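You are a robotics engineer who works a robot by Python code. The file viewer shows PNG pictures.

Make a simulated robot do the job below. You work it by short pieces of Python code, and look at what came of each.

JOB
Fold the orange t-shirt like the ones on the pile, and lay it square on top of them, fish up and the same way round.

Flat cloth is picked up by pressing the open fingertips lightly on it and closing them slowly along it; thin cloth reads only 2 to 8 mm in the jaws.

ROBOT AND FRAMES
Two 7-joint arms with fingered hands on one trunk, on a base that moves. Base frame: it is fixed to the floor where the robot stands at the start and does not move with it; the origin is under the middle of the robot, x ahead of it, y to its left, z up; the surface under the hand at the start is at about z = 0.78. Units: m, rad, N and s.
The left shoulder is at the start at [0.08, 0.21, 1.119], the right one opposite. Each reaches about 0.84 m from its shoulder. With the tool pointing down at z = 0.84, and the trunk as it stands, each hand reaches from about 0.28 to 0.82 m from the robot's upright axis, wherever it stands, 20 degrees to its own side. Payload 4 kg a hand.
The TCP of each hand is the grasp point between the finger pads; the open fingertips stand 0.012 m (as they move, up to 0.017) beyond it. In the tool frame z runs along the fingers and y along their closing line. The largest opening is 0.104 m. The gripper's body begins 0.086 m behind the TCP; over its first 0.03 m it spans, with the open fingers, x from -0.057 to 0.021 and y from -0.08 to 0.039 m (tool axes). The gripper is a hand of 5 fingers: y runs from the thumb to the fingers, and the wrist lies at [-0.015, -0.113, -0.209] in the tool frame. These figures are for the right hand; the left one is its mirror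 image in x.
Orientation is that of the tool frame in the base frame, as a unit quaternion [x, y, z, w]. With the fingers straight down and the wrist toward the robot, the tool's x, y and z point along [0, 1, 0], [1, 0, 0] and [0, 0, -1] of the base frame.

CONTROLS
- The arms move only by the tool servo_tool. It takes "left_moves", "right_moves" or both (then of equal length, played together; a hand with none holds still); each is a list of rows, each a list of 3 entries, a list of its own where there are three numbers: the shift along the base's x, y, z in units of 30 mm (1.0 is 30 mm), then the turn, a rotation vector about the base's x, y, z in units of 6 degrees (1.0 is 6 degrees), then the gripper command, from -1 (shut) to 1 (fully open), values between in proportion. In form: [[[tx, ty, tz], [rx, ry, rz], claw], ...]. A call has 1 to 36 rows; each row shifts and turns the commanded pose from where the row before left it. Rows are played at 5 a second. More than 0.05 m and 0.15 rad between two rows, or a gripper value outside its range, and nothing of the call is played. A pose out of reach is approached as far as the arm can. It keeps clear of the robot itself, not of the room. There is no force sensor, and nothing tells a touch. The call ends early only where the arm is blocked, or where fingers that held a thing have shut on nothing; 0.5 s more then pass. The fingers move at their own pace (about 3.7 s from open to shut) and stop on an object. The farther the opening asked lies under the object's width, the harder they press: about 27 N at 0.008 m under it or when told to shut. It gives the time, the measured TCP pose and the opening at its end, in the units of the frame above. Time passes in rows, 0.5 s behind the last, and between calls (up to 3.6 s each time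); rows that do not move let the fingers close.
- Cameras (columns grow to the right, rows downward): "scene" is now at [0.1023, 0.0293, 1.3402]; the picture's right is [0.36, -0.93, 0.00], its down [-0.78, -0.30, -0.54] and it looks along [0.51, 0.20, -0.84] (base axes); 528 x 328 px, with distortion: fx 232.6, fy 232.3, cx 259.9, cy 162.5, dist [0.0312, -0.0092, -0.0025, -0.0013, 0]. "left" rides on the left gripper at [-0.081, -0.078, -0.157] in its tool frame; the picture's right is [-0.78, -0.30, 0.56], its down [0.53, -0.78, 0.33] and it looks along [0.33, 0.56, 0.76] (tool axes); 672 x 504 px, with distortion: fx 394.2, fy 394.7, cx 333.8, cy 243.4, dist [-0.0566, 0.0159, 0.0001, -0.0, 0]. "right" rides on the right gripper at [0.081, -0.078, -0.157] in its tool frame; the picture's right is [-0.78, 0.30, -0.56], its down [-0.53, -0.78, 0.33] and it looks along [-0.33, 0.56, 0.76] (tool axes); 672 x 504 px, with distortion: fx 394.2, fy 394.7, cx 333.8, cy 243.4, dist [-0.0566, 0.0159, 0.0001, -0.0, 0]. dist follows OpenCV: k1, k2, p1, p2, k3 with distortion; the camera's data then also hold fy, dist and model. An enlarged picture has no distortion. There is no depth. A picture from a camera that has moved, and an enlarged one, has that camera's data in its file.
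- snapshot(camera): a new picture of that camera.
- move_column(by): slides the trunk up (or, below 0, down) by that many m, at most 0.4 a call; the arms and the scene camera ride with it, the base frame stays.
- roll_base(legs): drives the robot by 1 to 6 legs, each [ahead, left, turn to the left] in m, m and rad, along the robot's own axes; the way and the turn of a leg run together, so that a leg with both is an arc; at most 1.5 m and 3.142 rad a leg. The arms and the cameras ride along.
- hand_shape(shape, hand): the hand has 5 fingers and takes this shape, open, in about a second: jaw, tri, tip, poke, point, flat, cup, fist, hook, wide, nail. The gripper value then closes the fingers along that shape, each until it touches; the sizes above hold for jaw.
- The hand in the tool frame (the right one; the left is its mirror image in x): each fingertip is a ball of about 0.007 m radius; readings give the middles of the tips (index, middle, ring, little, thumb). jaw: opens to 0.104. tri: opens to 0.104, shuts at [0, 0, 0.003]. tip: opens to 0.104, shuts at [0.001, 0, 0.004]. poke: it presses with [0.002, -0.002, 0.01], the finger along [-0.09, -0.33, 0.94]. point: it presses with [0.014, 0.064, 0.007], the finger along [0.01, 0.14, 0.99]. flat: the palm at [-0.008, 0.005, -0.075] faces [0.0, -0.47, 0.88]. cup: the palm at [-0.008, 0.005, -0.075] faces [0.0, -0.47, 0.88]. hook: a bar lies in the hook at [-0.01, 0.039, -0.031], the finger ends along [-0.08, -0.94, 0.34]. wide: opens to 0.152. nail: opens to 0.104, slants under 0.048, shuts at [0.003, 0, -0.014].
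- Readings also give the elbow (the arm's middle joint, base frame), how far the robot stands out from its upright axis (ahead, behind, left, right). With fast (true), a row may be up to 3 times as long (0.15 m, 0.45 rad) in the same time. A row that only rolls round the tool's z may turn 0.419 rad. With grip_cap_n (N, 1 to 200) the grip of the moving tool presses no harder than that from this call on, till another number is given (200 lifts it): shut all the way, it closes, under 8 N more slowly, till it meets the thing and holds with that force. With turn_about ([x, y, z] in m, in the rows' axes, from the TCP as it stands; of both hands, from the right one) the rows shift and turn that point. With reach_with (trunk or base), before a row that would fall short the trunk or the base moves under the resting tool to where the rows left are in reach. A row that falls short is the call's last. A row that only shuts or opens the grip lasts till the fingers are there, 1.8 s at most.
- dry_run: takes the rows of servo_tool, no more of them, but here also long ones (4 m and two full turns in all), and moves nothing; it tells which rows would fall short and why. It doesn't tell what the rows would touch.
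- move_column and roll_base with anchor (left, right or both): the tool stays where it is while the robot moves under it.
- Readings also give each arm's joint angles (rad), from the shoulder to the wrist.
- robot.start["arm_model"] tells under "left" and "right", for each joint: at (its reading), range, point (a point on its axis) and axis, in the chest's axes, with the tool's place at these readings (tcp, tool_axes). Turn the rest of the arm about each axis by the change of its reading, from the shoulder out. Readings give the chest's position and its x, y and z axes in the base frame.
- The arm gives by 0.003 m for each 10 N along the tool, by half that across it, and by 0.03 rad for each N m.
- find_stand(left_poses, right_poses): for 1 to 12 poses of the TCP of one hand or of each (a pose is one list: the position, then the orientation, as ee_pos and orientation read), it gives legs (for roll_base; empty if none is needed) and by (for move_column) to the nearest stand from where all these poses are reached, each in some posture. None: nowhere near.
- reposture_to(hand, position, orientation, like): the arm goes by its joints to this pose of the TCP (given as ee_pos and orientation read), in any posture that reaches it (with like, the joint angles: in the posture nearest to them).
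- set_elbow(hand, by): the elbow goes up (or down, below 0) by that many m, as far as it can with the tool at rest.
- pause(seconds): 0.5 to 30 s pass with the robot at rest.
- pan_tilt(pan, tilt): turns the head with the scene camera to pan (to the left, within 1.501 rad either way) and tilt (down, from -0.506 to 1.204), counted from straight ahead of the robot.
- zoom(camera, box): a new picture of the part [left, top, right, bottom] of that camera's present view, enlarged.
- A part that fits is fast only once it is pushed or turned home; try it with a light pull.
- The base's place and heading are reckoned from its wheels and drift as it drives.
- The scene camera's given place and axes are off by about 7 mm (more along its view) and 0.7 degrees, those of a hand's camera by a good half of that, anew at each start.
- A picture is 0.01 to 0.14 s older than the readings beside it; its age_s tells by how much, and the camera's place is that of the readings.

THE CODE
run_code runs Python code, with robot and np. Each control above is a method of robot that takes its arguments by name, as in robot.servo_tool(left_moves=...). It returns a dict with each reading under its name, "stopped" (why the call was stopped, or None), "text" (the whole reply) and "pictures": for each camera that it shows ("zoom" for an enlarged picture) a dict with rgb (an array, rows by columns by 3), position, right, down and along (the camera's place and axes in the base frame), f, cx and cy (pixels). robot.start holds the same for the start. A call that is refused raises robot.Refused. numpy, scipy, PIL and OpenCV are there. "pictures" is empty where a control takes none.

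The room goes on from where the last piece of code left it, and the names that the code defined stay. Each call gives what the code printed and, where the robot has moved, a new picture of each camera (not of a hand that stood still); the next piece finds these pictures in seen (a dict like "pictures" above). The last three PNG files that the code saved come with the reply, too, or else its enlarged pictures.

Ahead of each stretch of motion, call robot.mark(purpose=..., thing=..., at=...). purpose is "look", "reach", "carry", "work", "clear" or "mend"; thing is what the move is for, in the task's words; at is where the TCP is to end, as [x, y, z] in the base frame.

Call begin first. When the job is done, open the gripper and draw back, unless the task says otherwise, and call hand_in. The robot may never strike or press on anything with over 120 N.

Request:
begin()

```text
The code runs in /workdir/runs/start0.
time_s: 0.0
left_ee_pos: [0.4493, 0.3402, 1.0662]
left_orientation: [0.707, 0.707, -0.002, -0.001]
left_finger_gap: 0.1036
left_shape: jaw
left_fingertips: [[-0.0057, 0.0581, 0.0031], [0.0108, 0.0592, 0.004], [0.0274, 0.0605, -0.0001], [0.0423, 0.0566, -0.0188], [-0.0002, -0.0588, 0.0026]]
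left_joint angles: [1.274, 1.508, -0.866, 1.84, 1.37, -1.702, 0.45]
left_elbow: [0.153, 0.5, 1.088]
right_ee_pos: [0.4532, -0.0488, 1.0447]
right_orientation: [0.707, 0.707, -0.001, 0.0]
right_finger_gap: 0.1036
right_shape: jaw
right_fingertips: [[0.0055, 0.0581, 0.0035], [-0.0115, 0.0592, 0.0041], [-0.0282, 0.0589, 0.0007], [-0.0425, 0.0565, -0.0191], [-0.0002, -0.0588, 0.0016]]
right_joint angles: [-1.25, 1.407, 0.866, 1.868, -1.276, -1.717, -0.424]
right_elbow: [0.158, 0.074, 1.058]
trunk travel left (down, up): [-0.494, 0.346]
robot x, y, heading: [-0.0004, -0.0014, -0.004]
stands out: [0.53, 0.27, 0.57, 0.29]
chest position: [0.0023, 0.002, 1.1191]
chest axes: [[1.0, 0.0, -0.002], [0.0, 1.0, -0.0018], [0.002, 0.0018, 1.0]]
head pan, tilt: [0.37, 0.993]
at 0 s; pictures: scene, right, left
```

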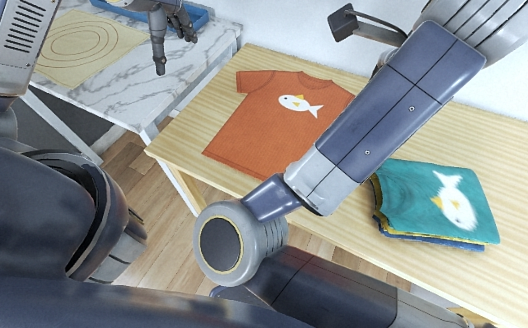

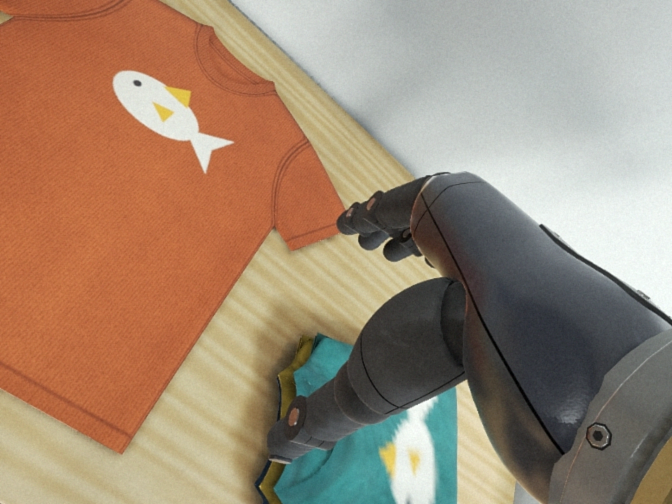

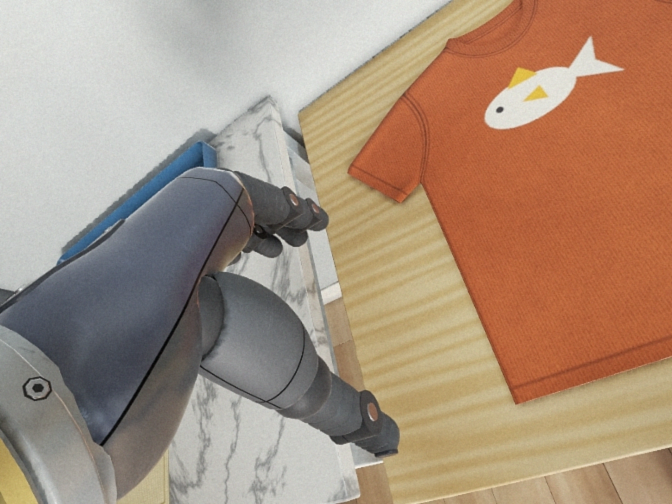

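```python
import cv2, numpy as np
from PIL import Image
print(robot.start.keys())
for k,v in robot.start['pictures'].items():
    print(k,{a:(b if a!='rgb' else b.shape) for a,b in v.items()})
print(robot.start['arm_model'])
```

```text
dict_keys(['stopped', 'text', 'time_s', 'left_ee_pos', 'left_orientation', 'left_finger_gap', 'left_shape', 'left_fingertips', 'left_joint angles', 'left_elbow', 'right_ee_pos', 'right_orientation', 'right_finger_gap', 'right_shape', 'right_fingertips', 'right_joint angles', 'right_elbow', 'trunk travel left (down, up)', 'robot x, y, heading', 'stands out', 'chest position', 'chest axes', 'head pan, tilt', 'pictures', 'arm_model'])
scene {'position': array([0.1023, 0.0293, 1.3402]), 'right': array([ 3.610e-01, -9.326e-01,  9.000e-04]), 'down': array([-0.7826, -0.3035, -0.5435]), 'along': array([ 0.5071,  0.1955, -0.8394]), 'f': 232.6, 'cx': 259.9, 'cy': 162.5, 'fy': 232.3, 'dist': array([ 0.0312, -0.0092, -0.0025, -0.0013,  0.    ]), 'model': 'radial', 'age_s': 0.024, 'rgb': (328, 528, 3)}
right {'position': array([0.3758, 0.0322, 1.2024]), 'right': array([ 0.295 , -0.7755,  0.5583]), 'down': array([-0.7783, -0.5339, -0.3303]), 'along': array([ 0.5541, -0.3371, -0.7611]), 'f': 394.2, 'cx': 333.8, 'cy': 243.4, 'fy': 394.7, 'dist': array([-0.0566,  0.0159,  0.0001, -0.    ,  0.    ]), 'model': 'radial', 'age_s': 0.022, 'rgb': (504, 672, 3)}
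left {'position': array([0.3717, 0.2587, 1.2241]), 'right': array([-0.3   , -0.7766, -0.5539]), 'down': array([-0.777 ,  0.5359, -0.3304]), 'along': array([ 0.5534,  0.3313, -0.7642]), 'f': 394.2, 'cx': 333.8, 'cy': 243.4, 'fy': 394.7, 'dist': array([-0.0566,  0.0159,  0.0001, -0.    ,  0.    ]), 'model': 'radial', 'age_s': 0.042, 'rgb': (504, 672, 3)}
{'left': {'at': [1.27426, 1.50866, -0.86638, 1.83958, 1.37043, -1.70117, 0.44942], 'range': [[-1.8675, 1.8675], [-1.15192, 2.16421], [-2.56563, 2.56563], [0.03491, 2.56563], [-2.86234, 2.86234], [-2.00713, 2.00713], [-3.00197, 3.00197]], 'point': [[0.0776, 0.2079, 0.0706], [0.0777, 0.208, 0.0006], [0.104, 0.2939, -0.0047], [0.1504, 0.4981, -0.0302], [0.2019, 0.4392, 0.0289], [0.3314, 0.351, 0.1595], [0.3736, 0.3511, 0.1036]], 'axis': [[-0.002, -0.0018, 1.0], [0.9564, -0.2921, 0.0014], [-0.2917, -0.9546, 0.0598], [0.6071, -0.2331, -0.7596], [-0.6351, 0.4321, -0.6402], [-0.3471, -0.9001, -0.2633], [-0.6017, -0.0016, 0.7988]], 'slides': [False, False, False, False, False, False, False], 'tcp': [0.4449, 0.3365, -0.0498], 'tool_axes': [[0.0, 1.0, 0.0021], [1.0, 0.0, -0.0002], [-0.0002, 0.0021, -1.0]]}, 'right': {'at': [-1.24983, 1.40708, 0.86499, 1.86715, -1.27601, -1.71723, -0.42429], 'range': [[-1.8675, 1.8675], [-1.15192, 2.16421], [-2.56563, 2.56563], [0.03491, 2.56563], [-2.86234, 2.86234], [-2.00713, 2.00713], [-3.00197, 3.00197]], 'point': [[0.0776, -0.2121, 0.0699], [0.0777, -0.212, -0.0001], [0.1058, -0.1277, -0.0146], [0.1561, 0.0718, -0.0611], [0.2063, 0.0155, 0.0016], [0.3349, -0.0678, 0.1363], [0.3771, -0.0677, 0.0805]], 'axis': [[0.002, 0.0018, -1.0], [0.9489, -0.3155, 0.0014], [0.3116, 0.9365, -0.1607], [0.5779, -0.321, -0.7503], [0.6303, -0.4084, 0.6602], [-0.328, -0.9109, -0.2502], [0.6041, 0.0014, -0.7969]], 'slides':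 [False, False, False, False, False, False, False], 'tcp': [0.4489, -0.0525, -0.0726], 'tool_axes': [[0.0, 1.0, 0.0017], [1.0, 0.0, 0.0028], [0.0028, 0.0017, -1.0]]}}
at 0 s; pictures: none, as the robot has not moved
```

```python
def K_of(p):
    return np.array([[p['f'],0,p['cx']],[0,p.get('fy',p['f']),p['cy']],[0,0,1.]])
def dist_of(p):
    d=p.get('dist',None)
    return np.zeros(5) if d is None else np.array(d,float)
def R_of(p): return np.array([p['right'],p['down'],p['along']],float)
def proj(p,P):
    P=np.atleast_2d(np.array(P,float)); c=(P-np.array(p['position']))@R_of(p).T
    z=np.maximum(c[:,2],1e-3)
    x=c[:,0]/z; y=c[:,1]/z; d=dist_of(p); r2=x*x+y*y
    k=1+d[0]*r2+d[1]*r2**2+d[4]*r2**3
    xd=x*k+2*d[2]*x*y+d[3]*(r2+2*x*x); yd=y*k+d[2]*(r2+2*y*y)+2*d[3]*x*y
    K=K_of(p)
    uv=np.stack([K[0,0]*xd+K[0,2],K[1,1]*yd+K[1,2]],1)
    uv[(c[:,2]<0.01)|(r2>2.2)]=-1e4
    return uv
def ray(p,u,v):
    x=cv2.undistortPoints(np.array([[[u,v]]],float),K_of(p),dist_of(p))[0,0]
    d=R_of(p).T@np.array([x[0],x[1],1]); return d/np.linalg.norm(d)
def bp(p,u,v,z=0.78):
    d=ray(p,u,v); o=np.array(p['position']); return o+d*(z-o[2])/d[2]
def tri(obs):
    A=np.zeros((3,3));b=np.zeros(3)
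    for p,u,v in obs:
        d=ray(p,u,v);M=np.eye(3)-np.outer(d,d);A+=M;b+=M@np.array(p['position'])
    X=np.linalg.solve(A,b)
    return X,[float(np.linalg.norm(np.cross(X-np.array(p['position']),ray(p,u,v)))) for p,u,v in obs]
def ortho(p,z=0.78,xr=(0.2,0.9),yr=(-0.6,0.55),s=0.001,grid=True):
    xs=np.arange(xr[1],xr[0],-s); ys=np.arange(yr[1],yr[0],-s)
    X,Y=np.meshgrid(xs,ys,indexing='ij')
    uv=proj(p,np.stack([X.ravel(),Y.ravel(),np.full(X.size,z)],1)).reshape(X.shape+(2,)).astype(np.float32)
    im=cv2.remap(np.ascontiguousarray(p['rgb']),uv[...,0],uv[...,1],cv2.INTER_CUBIC)
    if grid:
        ov=im.copy()
        for x in np.arange(np.ceil(xr[0]*20)/20,xr[1]+1e-6,0.05):
            r=int(round((xr[1]-x)/s)); cv2.line(ov,(0,r),(im.shape[1],r),(0,0,255),1)
        for y in np.arange(np.ceil(yr[0]*20)/20,yr[1]+1e-6,0.05):
            c=int(round((yr[1]-y)/s)); cv2.line(ov,(c,0),(c,im.shape[0]),(0,0,255),1)
        im=cv2.addWeighted(im,0.72,ov,0.28,0)
        for x in np.arange(np.ceil(xr[0]*20)/20,xr[1]+1e-6,0.05):
            r=int(round((xr[1]-x)/s)); cv2.putText(im,'%.2f'%x,(2,r-2),cv2.FONT_HERSHEY_SIMPLEX,0.4,(0,0,255),1)
        for y in np.arange(np.ceil(yr[0]*20)/20,yr[1]+1e-6,0.05):
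            c=int(round((yr[1]-y)/s)); cv2.putText(im,'%.2f'%y,(c+2,12),cv2.FONT_HERSHEY_SIMPLEX,0.35,(0,0,255),1)
    return im
def save(im,n): Image.fromarray(im).save(n)
S0=robot.start['pictures']
for k in S0: save(ortho(S0[k]),'o_%s.png'%k)
```

```text
at 0 s; pictures: o_scene.png, o_right.png, o_left.png
```

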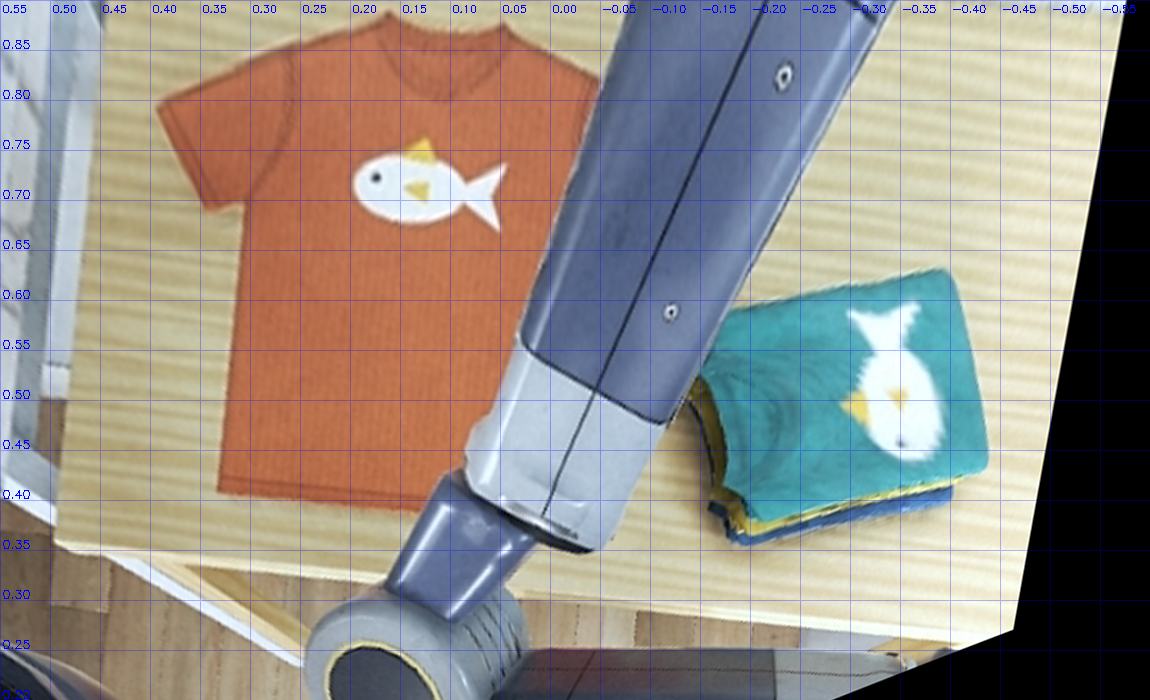

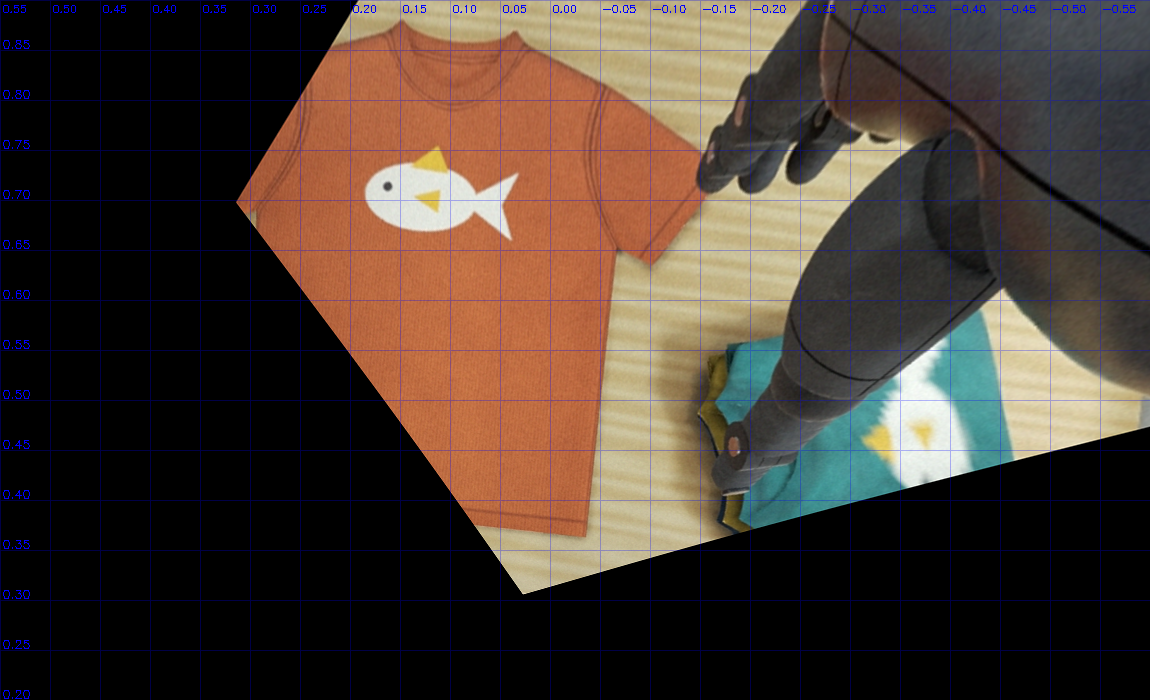

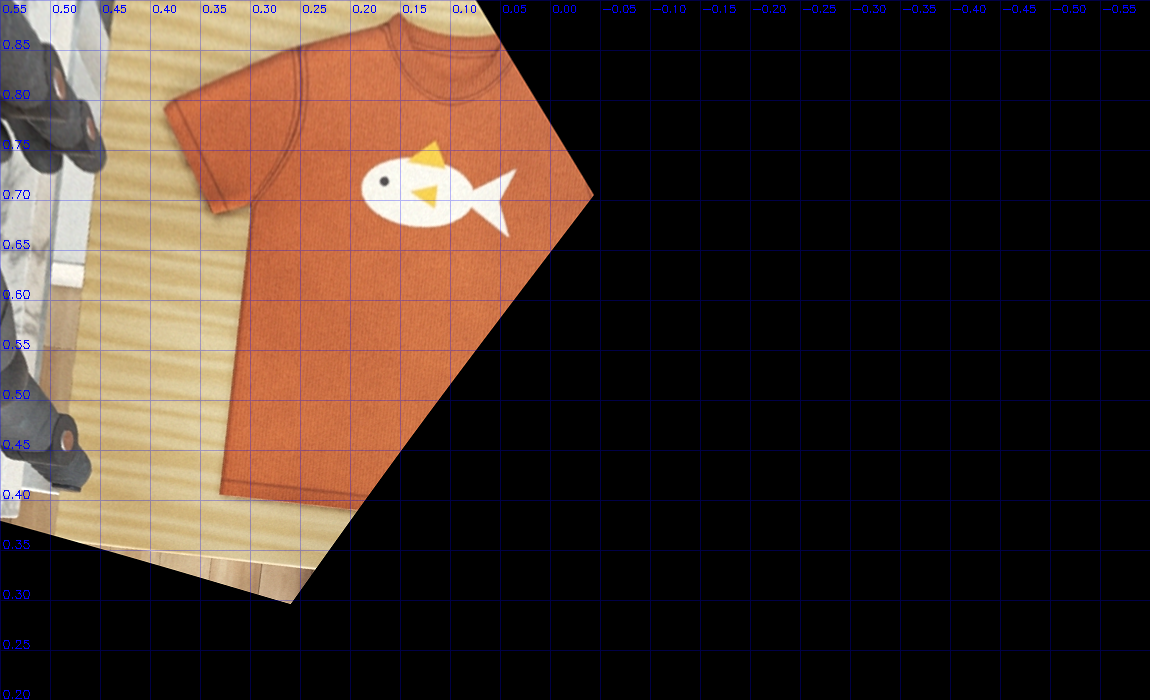

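```python
z1=robot.zoom(camera='scene',box=[355,140,515,270])['pictures']['zoom']
z2=robot.zoom(camera='right',box=[230,310,490,504])['pictures']['zoom']
z3=robot.zoom(camera='scene',box=[360,165,450,255])['pictures']['zoom']
print(z1['rgb'].shape, {k:v for k,v in z1.items() if k!='rgb'})
```

```text
(328, 528, 3) {'position': array([0.1023, 0.0293, 1.3402]), 'right': array([ 3.610e-01, -9.326e-01,  9.000e-04]), 'down': array([-0.7826, -0.3035, -0.5435]), 'along': array([ 0.5071,  0.1955, -0.8394]), 'f': 590.4, 'cx': -150.0, 'cy': 56.6, 'age_s': 0.024}
at 0 s; pictures: 002_zoom.png, 003_zoom.png, 004_zoom.png
```

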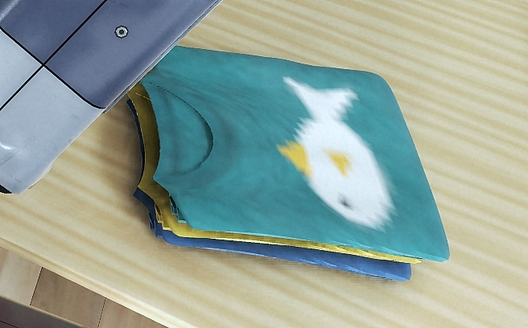

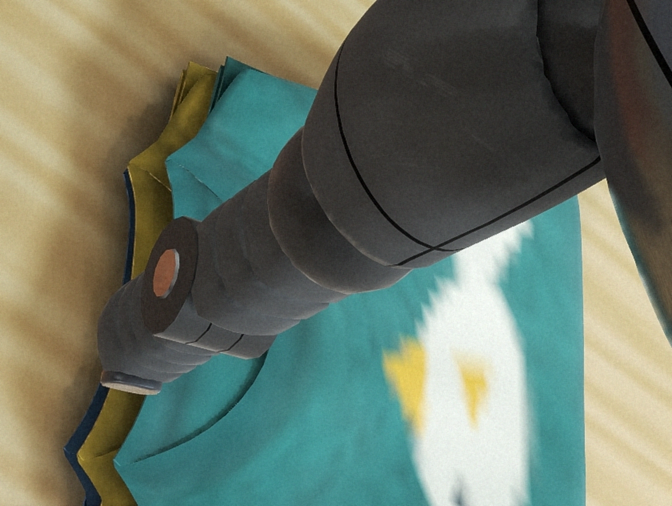

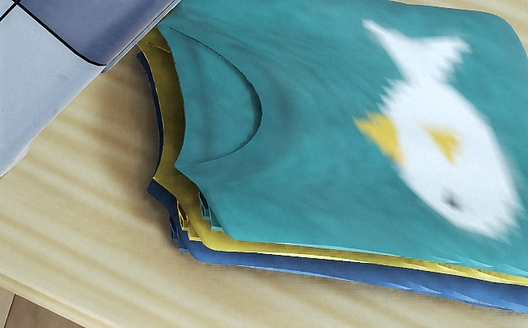

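```python
import os; print(os.cpu_count())
try:
    import numba; print('numba',numba.__version__)
except Exception as e: print(e)
def blob(p,u,v,r=7):
    g=p['rgb'][v-r:v+r+1,u-r:u+r+1].astype(float).mean(2)
    w=np.clip(np.percentile(g,70)-g-25,0,None); yy,xx=np.mgrid[-r:r+1,-r:r+1]
    return u+(w*xx).sum()/w.sum(), v+(w*yy).sum()/w.sum()
eL=blob(S0['left'],499,109,6); eR=blob(S0['right'],137,83,6); print(eL,eR)
print('eye',tri([(S0['left'],*eL),(S0['right'],*eR)]))
print('tail1',tri([(S0['left'],591,36),(S0['right'],234,142)]))
print('tail2',tri([(S0['left'],624,69),(S0['right'],206,173)]))
print('collarL',tri([(S0['left'],448,39),(S0['scene'],302,71)]))
print('hemL',tri([(S0['left'],515,404),(S0['scene'],201,153)]))
for n,(u,v) in dict(farL=(247,42),farR=(527,120),nearL=(144,150),nearR=(500,318)).items(): print(n,bp(S0['scene'],u,v))
for n,(u,v) in dict(farL=(298,111),far2=(452,2),nearL=(392,503),near2=(671,449)).items(): print('L',n,bp(S0['left'],u,v))
for n,(u,v) in dict(far=(232,2),far2=(415,172)).items(): print('R',n,bp(S0['right'],u,v))
a=robot.zoom(camera='scene',box=[0,90,260,300])['pictures']['zoom']
b=robot.zoom(camera='right',box=[170,0,370,150])['pictures']['zoom']
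c=robot.zoom(camera='left',box=[330,20,560,220])['pictures']['zoom']
```

```text
2
No module named 'numba'
(np.float64(499.38928712091376), np.float64(109.35517920441119)) (np.float64(136.96198386710327), np.float64(82.77262199504833))
eye (array([0.72149432, 0.16501051, 0.77369217]), [0.0019815260729806696, 0.001981526072980478])
tail1 (array([0.73353242, 0.03154864, 0.77394816]), [0.0010853541114040468, 0.0010853541114038948])
tail2 (array([0.66732756, 0.03811392, 0.77263997]), [0.0008536722559384839, 0.0008536722559384426])
collarL (array([0.86821513, 0.15634075, 0.79484753]), [0.0013660068266772556, 0.0013660068266770852])
hemL (array([0.40591846, 0.33013183, 0.78561725]), [0.00020501925679920828, 0.0002050192567991895])
farL [0.99008905 0.43088691 0.78      ]
farR [ 0.89440527 -0.57368055  0.78      ]
nearL [0.35792736 0.49331677 0.78      ]
nearR [ 0.26922497 -0.41539168  0.78      ]
L farL [0.99381104 0.42197424 0.78      ]
L far2 [0.95063876 0.11027087 0.78      ]
L nearL [0.36543699 0.49715819 0.78      ]
L near2 [0.3292818  0.23674552 0.78      ]
R far [0.95552613 0.15379792 0.78      ]
R far2 [ 0.92148606 -0.25670359  0.78      ]
at 0 s; pictures: 005_zoom.png, 006_zoom.png, 007_zoom.png
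```

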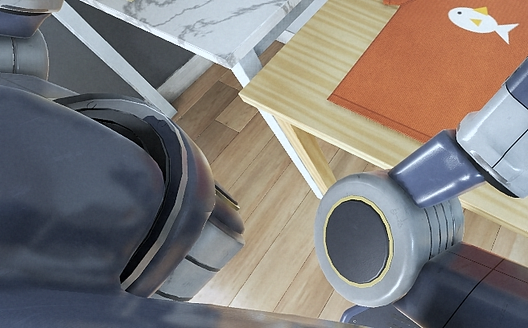

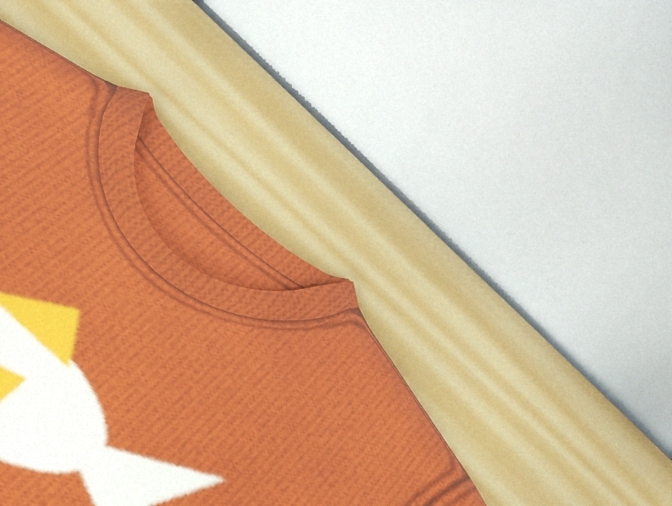

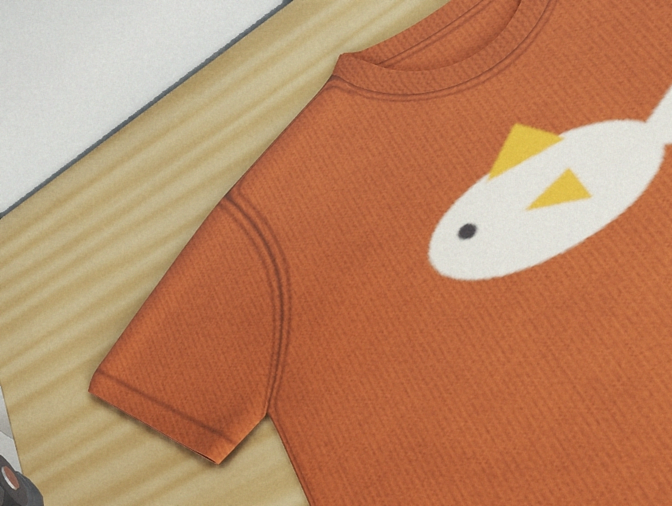

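```python
a=robot.zoom(camera='left',box=[480,340,620,445])['pictures']['zoom']
b=robot.zoom(camera='right',box=[255,320,367,404])['pictures']['zoom']
c=robot.zoom(camera='scene',box=[365,200,453,255])['pictures']['zoom']
```

```text
at 0 s; pictures: 008_zoom.png, 009_zoom.png, 010_zoom.png
```

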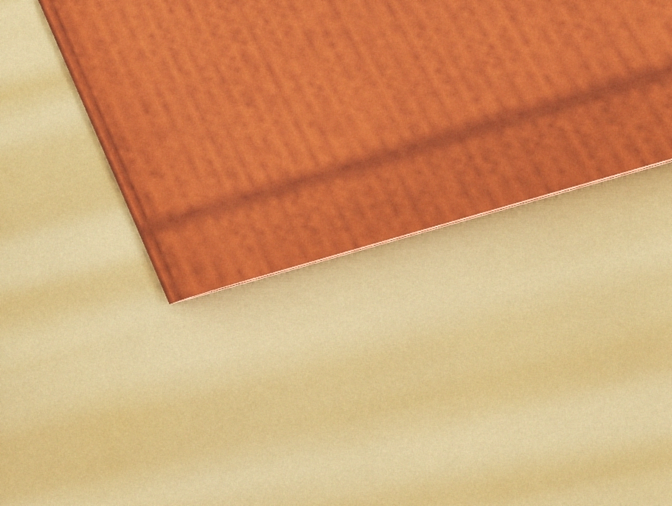

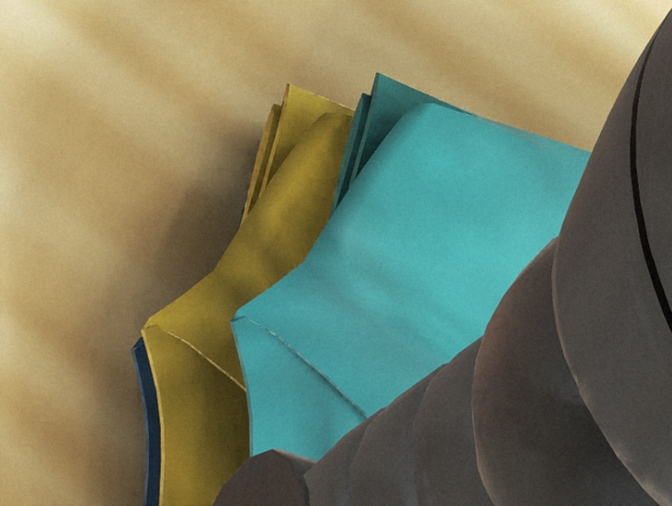

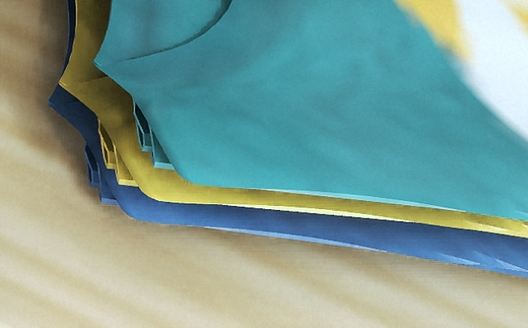

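```python
d=robot.zoom(camera='scene',box=[425,205,513,260])['pictures']['zoom']
e=robot.zoom(camera='left',box=[335,140,447,224])['pictures']['zoom']
f=robot.zoom(camera='right',box=[245,420,357,504])['pictures']['zoom']
```

```text
at 0 s; pictures: 011_zoom.png, 012_zoom.png, 013_zoom.png
```

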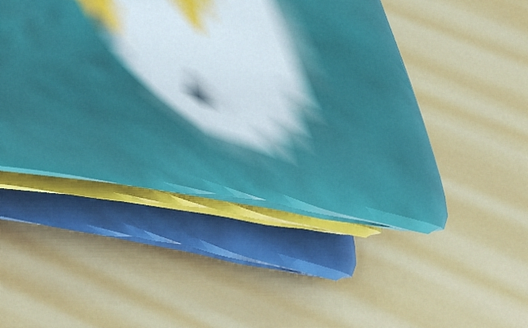

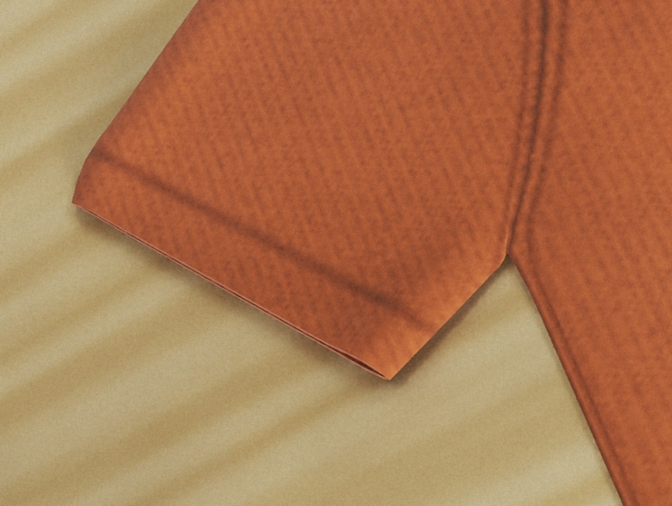

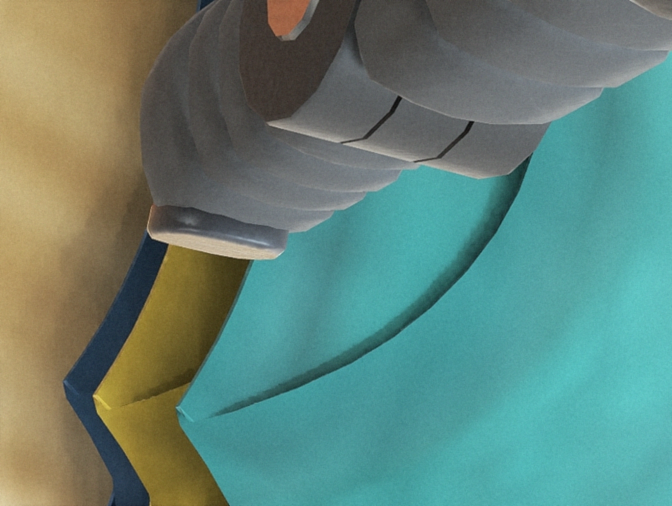

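```python
print('teal collar near',tri([(f,178,411),(c,95,63)]))
print('yellow collar near',tri([(f,94,398),(c,58,85)]))
print('blue collar near',tri([(f,64,383),(c,49,101)]))
print('fin tip',tri([(z2,384,352),(z3,354,120)]))
print('small fin', tri([(z2,474,424),(z3,452,164)]))
for z in (0.81,0.82,0.83):
    print(z,[np.round(bp(*q,z),3) for q in [(b,233,320),(f,178,411),(b,425,103),(b,378,73)]], [np.round(bp(*q,z),3) for q in [(c,95,63),(c,190,183),(d,447,225),(z1,385,77)]])
save(ortho(z1,0.82,(0.3,0.68),(-0.5,-0.05),0.0005),'p1.png')
save(ortho(z2,0.82,(0.3,0.68),(-0.5,-0.05),0.0005),'p2.png')
```

```text
teal collar near (array([ 0.37995905, -0.15307483,  0.84497348]), [0.0022881381932225867, 0.0022881381932226426])
yellow collar near (array([ 0.37775503, -0.14902656,  0.82349666]), [0.0028466302588490925, 0.002846630258849071])
blue collar near (array([ 0.3784495 , -0.15177908,  0.80648887]), [0.002397774567238693, 0.0023977745672386537])
fin tip (array([ 0.44749169, -0.2508438 ,  0.85234512]), [0.001986043806401897, 0.0019860438064018947])
small fin (array([ 0.43748749, -0.30529675,  0.85271116]), [0.0016477758922446017, 0.001647775892244622])
0.81 [array([ 0.488, -0.152,  0.81 ]), array([ 0.381, -0.174,  0.81 ]), array([ 0.543, -0.175,  0.81 ]), array([ 0.543, -0.163,  0.81 ])] [array([ 0.398, -0.163,  0.81 ]), array([ 0.362, -0.202,  0.81 ]), array([ 0.416, -0.413,  0.81 ]), array([ 0.601, -0.379,  0.81 ])]
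0.82 [array([ 0.485, -0.147,  0.82 ]), array([ 0.381, -0.169,  0.82 ]), array([ 0.539, -0.169,  0.82 ]), array([ 0.539, -0.158,  0.82 ])] [array([ 0.393, -0.16 ,  0.82 ]), array([ 0.357, -0.198,  0.82 ]), array([ 0.41 , -0.405,  0.82 ]), array([ 0.592, -0.371,  0.82 ])]
0.83 [array([ 0.482, -0.142,  0.83 ]), array([ 0.381, -0.163,  0.83 ]), array([ 0.534, -0.164,  0.83 ]), array([ 0.535, -0.153,  0.83 ])] [array([ 0.387, -0.156,  0.83 ]), array([ 0.352, -0.193,  0.83 ]), array([ 0.404, -0.397,  0.83 ]), array([ 0.583, -0.363,  0.83 ])]
at 0 s; pictures: p1.png, p2.png
```

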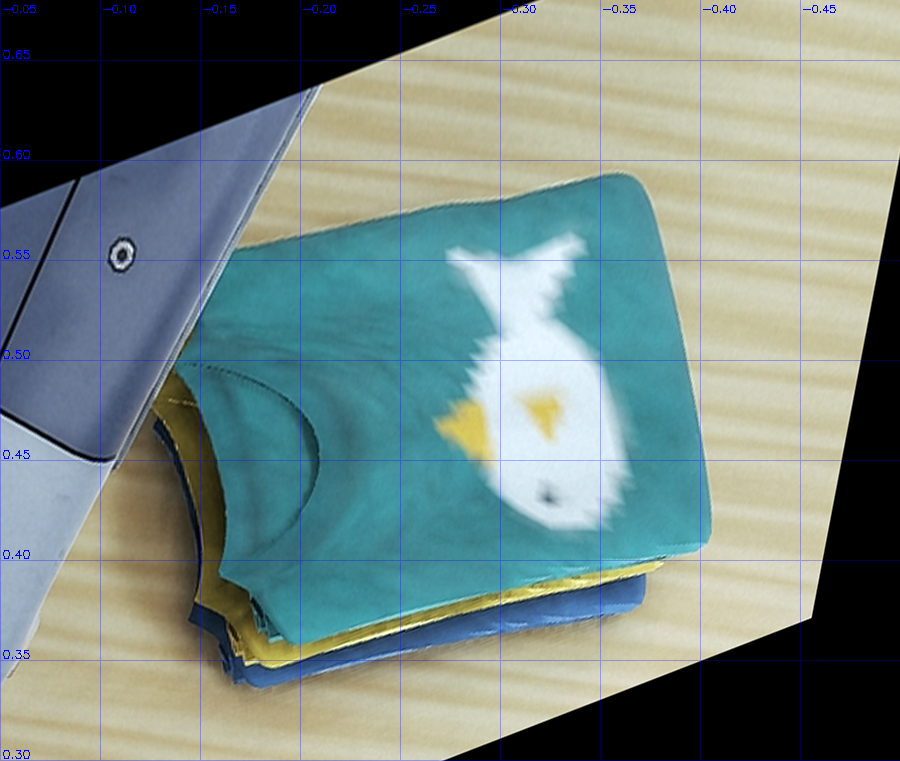

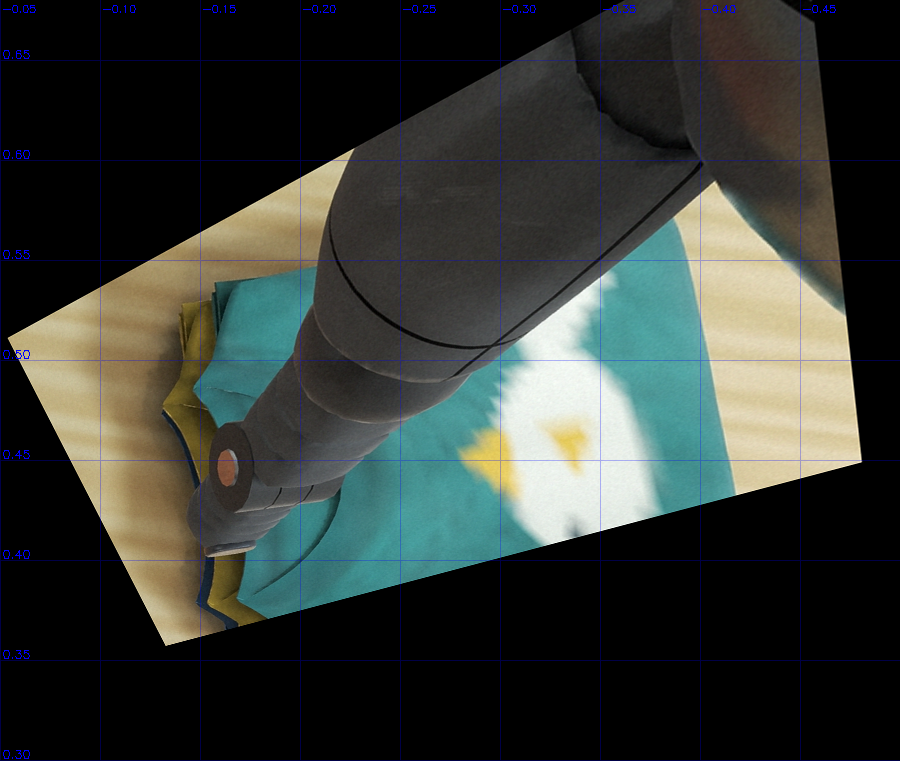

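```python
from scipy.spatial.transform import Rotation as Rot, Slerp
from scipy.optimize import least_squares
AM=robot.start['arm_model']
def rotm(a,t):
    a=np.array(a,float);a/=np.linalg.norm(a);Kx=np.array([[0,-a[2],a[1]],[a[2],0,-a[0]],[-a[1],a[0],0]])
    return np.eye(3)+np.sin(t)*Kx+(1-np.cos(t))*Kx@Kx
def fk(h,q):
    m=AM[h];R=np.eye(3);t=np.zeros(3);pts=[]
    for i in range(7):
        p=np.array(m['point'][i]);pts.append(R@p+t)
        Ri=rotm(m['axis'][i],q[i]-m['at'][i]); t=R@(p-Ri@p)+t; R=R@Ri
    return R@np.array(m['tcp'])+t, R@np.array(m['tool_axes']).T, np.array(pts)
R0=np.array([[0,1,0],[1,0,0],[0,0,-1.]]).T
def ori(yaw,tilt=0,roll=0):
    return rotm([0,0,1],np.radians(yaw))@rotm([0,1,0],-np.radians(tilt))@rotm([1,0,0],np.radians(roll))@R0
def quat(R): return Rot.from_matrix(R).as_quat().tolist()
qn=np.array([1.0,1.2,-0.9,1.4,1.2,-1.0,0.3])
def ik(h,p,R,q0=qn,w=0.002):
    rg=np.array(AM[h]['range'])
    def fn(q):
        P,RR,_=fk(h,q); return np.r_[P-p,0.2*Rot.from_matrix(RR@R.T).as_rotvec(),w*(q-q0)]
    s=least_squares(fn,np.clip(q0,rg[:,0]+0.06,rg[:,1]-0.06),bounds=(rg[:,0]+0.05,rg[:,1]-0.05))
    return s.x,np.linalg.norm(s.fun[:6])
print(fk('right',AM['left']['at']))
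P,R,pts=fk('left',AM['left']['at']); print([np.linalg.norm(pts[i]-pts[j]) for i,j in [(1,3),(3,5),(5,6)]], R.T@(pts[5]-P), R.T@(pts[6]-P))
for h,s in (('left',1),('right',-1)):
  for (x,y,z,yaw,tilt) in [(0.72,0.14,0.79,0,0),(0.76,0.14,0.79,0,0),(0.80,0.14,0.79,0,0),(0.72,0.14,1.24,0,45),(0.72,0.14,1.24,0,20),(0.3,0.14,0.8,0,25),(0.3,0.14,0.8,-20,25),(0.72,-0.17,0.79,-45,0),(0.72,-0.05,0.79,-45,0),(0.37,0.26,0.79,-90,0),(0.37,-0.08,0.8,-90,-30)]:
    q,e=ik(h,np.array([x,s*y,z-1.119]),ori(s*yaw,tilt)); 
    if h=='left': print(h,(x,y,z,yaw,tilt),np.round(q,2),round(e,4),np.round(fk(h,q)[2][3]+[0,0,1.119],2))
print(robot.find_stand(left_poses=[[0.835,0.235,0.79]+quat(ori(-6))],right_poses=[[0.80,-0.04,0.79]+quat(ori(-6))])['text'])
```

```text
(array([ 0.44482825, -0.34025306, -0.05107894]), array([[-3.32095006e-04,  1.00000372e+00, -5.28646952e-04],
       [ 1.00000036e+00,  3.37612883e-04,  1.43265178e-03],
       [ 1.43282185e-03, -5.28163021e-04, -1.00000420e+00]]), array([[ 7.76000000e-02, -2.12100000e-01,  6.99000000e-02],
       [ 7.77575587e-02, -2.11929642e-01, -9.97582382e-05],
       [ 1.03979192e-01, -2.97871356e-01, -5.82668346e-03],
       [ 1.50516813e-01, -5.01917145e-01, -3.21355412e-02],
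       [ 2.01943894e-01, -4.43224784e-01,  2.72907338e-02],
       [ 3.31507706e-01, -3.55473664e-01,  1.58187255e-01],
       [ 3.73543312e-01, -3.55436174e-01,  1.02263232e-01]]))
[np.float64(0.3006525236880609), np.float64(0.30064181345913943), np.float64(0.07004041690338517)] [ 0.01493953 -0.11354186 -0.20924685] [ 0.01492214 -0.07133068 -0.15335508]
left (0.72, 0.14, 0.79, 0, 0) [ 0.26  1.2  -1.23  0.74  0.76 -0.94  0.55] 0.0 [0.34 0.3  1.01]
left (0.76, 0.14, 0.79, 0, 0) [ 0.07  1.29 -1.18  0.35  0.9  -0.82  0.35] 0.0001 [0.36 0.25 1.03]
left (0.8, 0.14, 0.79, 0, 0) [-0.05  1.34 -1.12  0.08  0.98 -0.68  0.2 ] 0.0188 [0.37 0.21 1.04]
left (0.72, 0.14, 1.24, 0, 45) [ 0.45  1.67 -0.98  1.28  0.51 -1.08  0.77] 0.0 [0.34 0.35 1.14]
left (0.72, 0.14, 1.24, 0, 20) [ 0.27  1.95 -1.06  0.75  1.   -1.3   0.46] 0.0001 [0.35 0.3  1.22]
left (0.3, 0.14, 0.8, 0, 25) [ 0.65  1.08 -2.52  2.39 -0.3  -1.96  1.98] 0.0297 [0.29 0.38 0.99]
left (0.3, 0.14, 0.8, -20, 25) [ 1.82  1.15 -2.52  2.42 -0.15 -0.61  0.97] 0.0369 [-0.    0.48  1.01]
left (0.72, -0.17, 0.79, -45, 0) [-0.44  1.33 -0.95  0.08  1.17 -0.64 -0.39] 0.0401 [0.35 0.1  1.04]
left (0.72, -0.05, 0.79, -45, 0) [-0.25  1.34 -0.89  0.08  1.25 -0.81 -0.64] 0.0077 [0.36 0.15 1.04]
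left (0.37, 0.26, 0.79, -90, 0) [ 1.39  0.91 -1.44  1.69  1.55 -1.6  -1.31] 0.0001 [0.1  0.44 0.93]
left (0.37, -0.08, 0.8, -90, -30) [-0.06  1.23 -1.46  1.4   1.23 -1.5  -0.15] 0.0 [0.36 0.21 1.02]
legs: [[0.225, 0.0, 0.0]]
by: 0.0
at 0 s; pictures: scene
```

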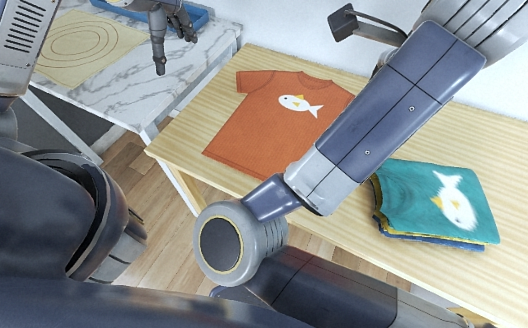

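```python
qR,e=ik('right',np.array([0.60,-0.15,1.0-1.119]),ori(0,0)); print(np.round(qR,2),e,fk('right',qR)[2][3])
robot.mark(purpose='reach',thing='orange t-shirt, right shoulder',at=[0.80,-0.04,0.79])
r=robot.reposture_to(hand='right',position=[0.60,-0.15,1.0],orientation=quat(ori(0,0)),like=qR.tolist())
print(r['text'])
```

```text
[ 0.56  1.5  -1.16  1.46  0.98 -1.52  0.77] 2.7531979244825918e-05 [ 0.32106796 -0.38630329 -0.02821337]
time_s: 5.1
left_ee_pos: [0.449, 0.34, 1.0665]
left_orientation: [0.707, 0.707, -0.002, -0.001]
left_finger_gap: 0.1036
left_shape: jaw
left_fingertips: [[-0.0057, 0.0581, 0.0031], [0.0108, 0.0592, 0.004], [0.0274, 0.0605, -0.0001], [0.0423, 0.0566, -0.0188], [-0.0002, -0.0588, 0.0026]]
left_joint angles: [1.278, 1.506, -0.864, 1.84, 1.372, -1.702, 0.447]
left_elbow: [0.152, 0.5, 1.087]
right_ee_pos: [0.6003, -0.1504, 0.9999]
right_orientation: [0.706, 0.708, 0.001, 0.001]
right_finger_gap: 0.1036
right_shape: jaw
right_fingertips: [[0.0055, 0.0581, 0.0035], [-0.0115, 0.0592, 0.0041], [-0.0282, 0.0589, 0.0007], [-0.0425, 0.0565, -0.0191], [-0.0002, -0.0588, 0.0016]]
right_joint angles: [0.564, 1.466, -1.117, 1.484, 0.937, -1.55, 0.756]
right_elbow: [0.322, -0.384, 1.08]
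trunk travel left (down, up): [-0.494, 0.346]
robot x, y, heading: [-0.0004, -0.0014, -0.004]
stands out: [0.68, 0.27, 0.57, 0.46]
chest position: [0.003, 0.0007, 1.1195]
chest axes: [[1.0, 0.0, -0.0026], [0.0, 1.0, -0.0006], [0.0026, 0.0006, 1.0]]
head pan, tilt: [0.37, 0.993]
at 5 s; pictures: scene, right
```

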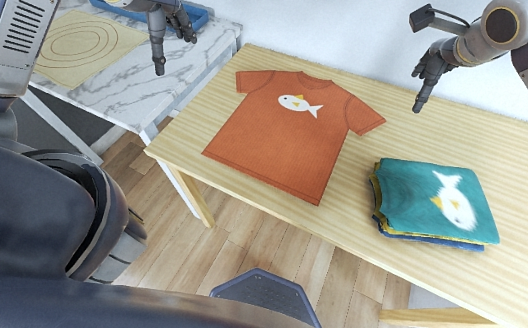

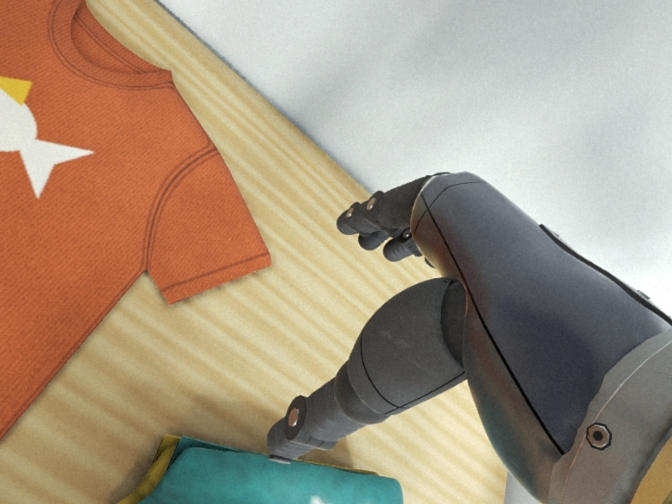

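```python
S1=dict(seen)
s=S1['scene']
print('legL',bp(s,212,227,0),'legR',bp(s,380,316,0), bp(s,409,306,0),bp(s,409,327,0))
for z in (0.2,0.3,0.4): print(z,[np.round(bp(s,u,v,z)[:2],3) for u,v in [(213,290),(256,268),(301,287),(320,326)]])
a=robot.zoom(camera='scene',box=[150,160,440,328])['pictures']['zoom']
pz=robot.zoom(camera='scene',box=[355,145,520,260])['pictures']['zoom']
save(a['rgb'],'a.png')
save(ortho(s,0.78,(0.2,1.0),(-0.6,0.55)),'o.png')
save(ortho(pz,0.845,(0.3,0.62),(-0.45,-0.05),0.0005),'p1.png')
```

```text
legL [0.39476169 0.43923473 0.        ] legR [ 0.30341656 -0.508528    0.        ] [ 0.39660965 -0.63482885  0.        ] [ 0.30861745 -0.63743282  0.        ]
0.2 [array([0.11 , 0.246]), array([0.256, 0.106]), array([ 0.257, -0.103]), array([ 0.152, -0.21 ])]
0.3 [array([0.11 , 0.227]), array([0.243, 0.099]), array([ 0.243, -0.091]), array([ 0.148, -0.189])]
0.4 [array([0.109, 0.208]), array([0.23 , 0.092]), array([ 0.23, -0.08]), array([ 0.144, -0.168])]
at 5 s; pictures: a.png, o.png, p1.png
```

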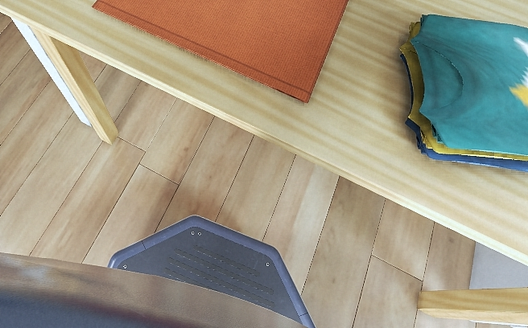

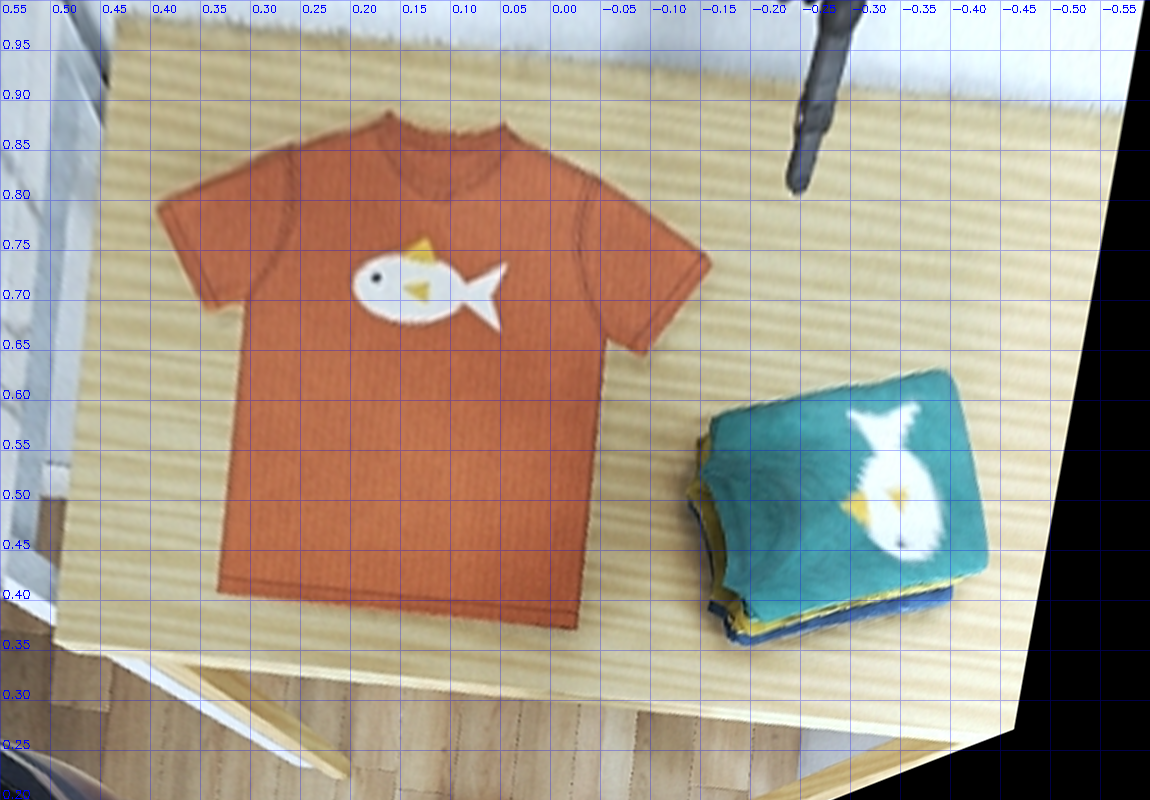

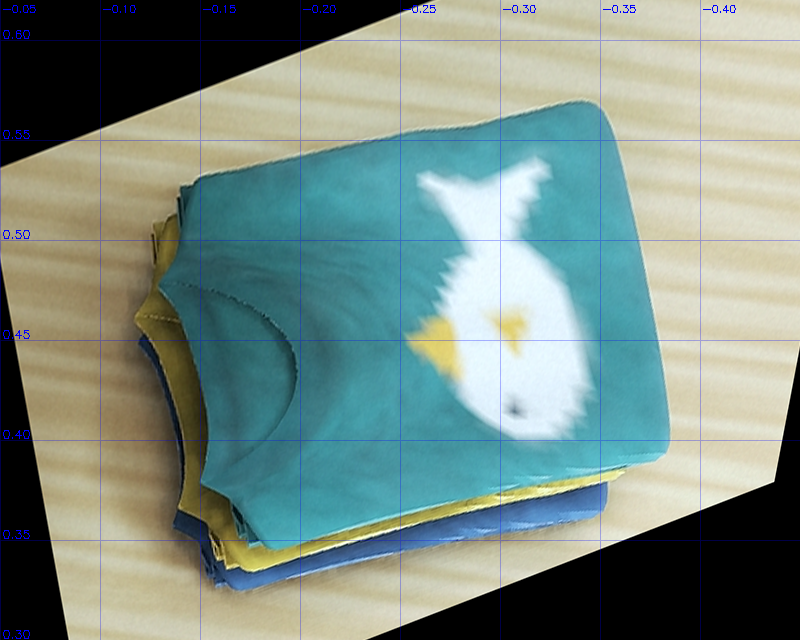

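```python
r0=S0['right']; r1=S1['right']; l0=S0['left']
def corner(p,u,v,w=4):
    g=cv2.cvtColor(np.ascontiguousarray(p['rgb']),cv2.COLOR_RGB2GRAY).astype(np.float32)
    return u,v
for n,(a0,a1) in dict(tail1=((234,142),(94,152)),tail2=((206,173),(40,200)),armpit=((275,229),(145,271)),cuff=((290,250),(167,304)),collar=((275,82),(172,70)),fin=((192,91),(31,82))).items():
    print(n,tri([(r0,*a0),(r1,*a1)]))
TA=np.radians(-6.3)
ex=np.array([np.cos(TA),np.sin(TA),0]); ey=np.array([-np.sin(TA),np.cos(TA),0])
def toT(P): P=np.array(P,float); return np.stack([P@ex,P@ey,P[...,2]],-1)
def fromT(P): P=np.array(P,float); return P[...,0:1]*ex+P[...,1:2]*ey+P[...,2:3]*np.array([0,0,1.])
def orthoT(p,z=0.78,xr=(0.25,0.95),yr=(-0.4,0.56),s=0.001,grid=True):
    q=dict(p); q['position']=toT(p['position'])
    for k in ('right','down','along'): q[k]=toT(p[k])
    return ortho(q,z,xr,yr,s,grid)
save(orthoT(r1),'a.png'); save(orthoT(l0),'b.png'); save(orthoT(r0),'c.png')
```

```text
tail1 (array([0.7280065 , 0.03158423, 0.77887113]), [2.10138855356041e-05, 2.1013885535594323e-05])
tail2 (array([0.66158785, 0.03726153, 0.77814027]), [0.0011398688706024049, 0.0011398688706024613])
armpit (array([ 0.65017938, -0.06923737,  0.7798463 ]), [0.0013846798908020686, 0.001384679890802128])
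cuff (array([ 0.63376501, -0.09999376,  0.78148451]), [0.00030388557216189365, 0.0003038855721618501])
collar (array([0.87165621, 0.03268901, 0.78014108]), [0.00045922570110649237, 0.0004592257011064493])
fin (array([0.75180342, 0.10987317, 0.78409912]), [0.00020799055035707688, 0.00020799055035719327])
at 5 s; pictures: a.png, b.png, c.png
```

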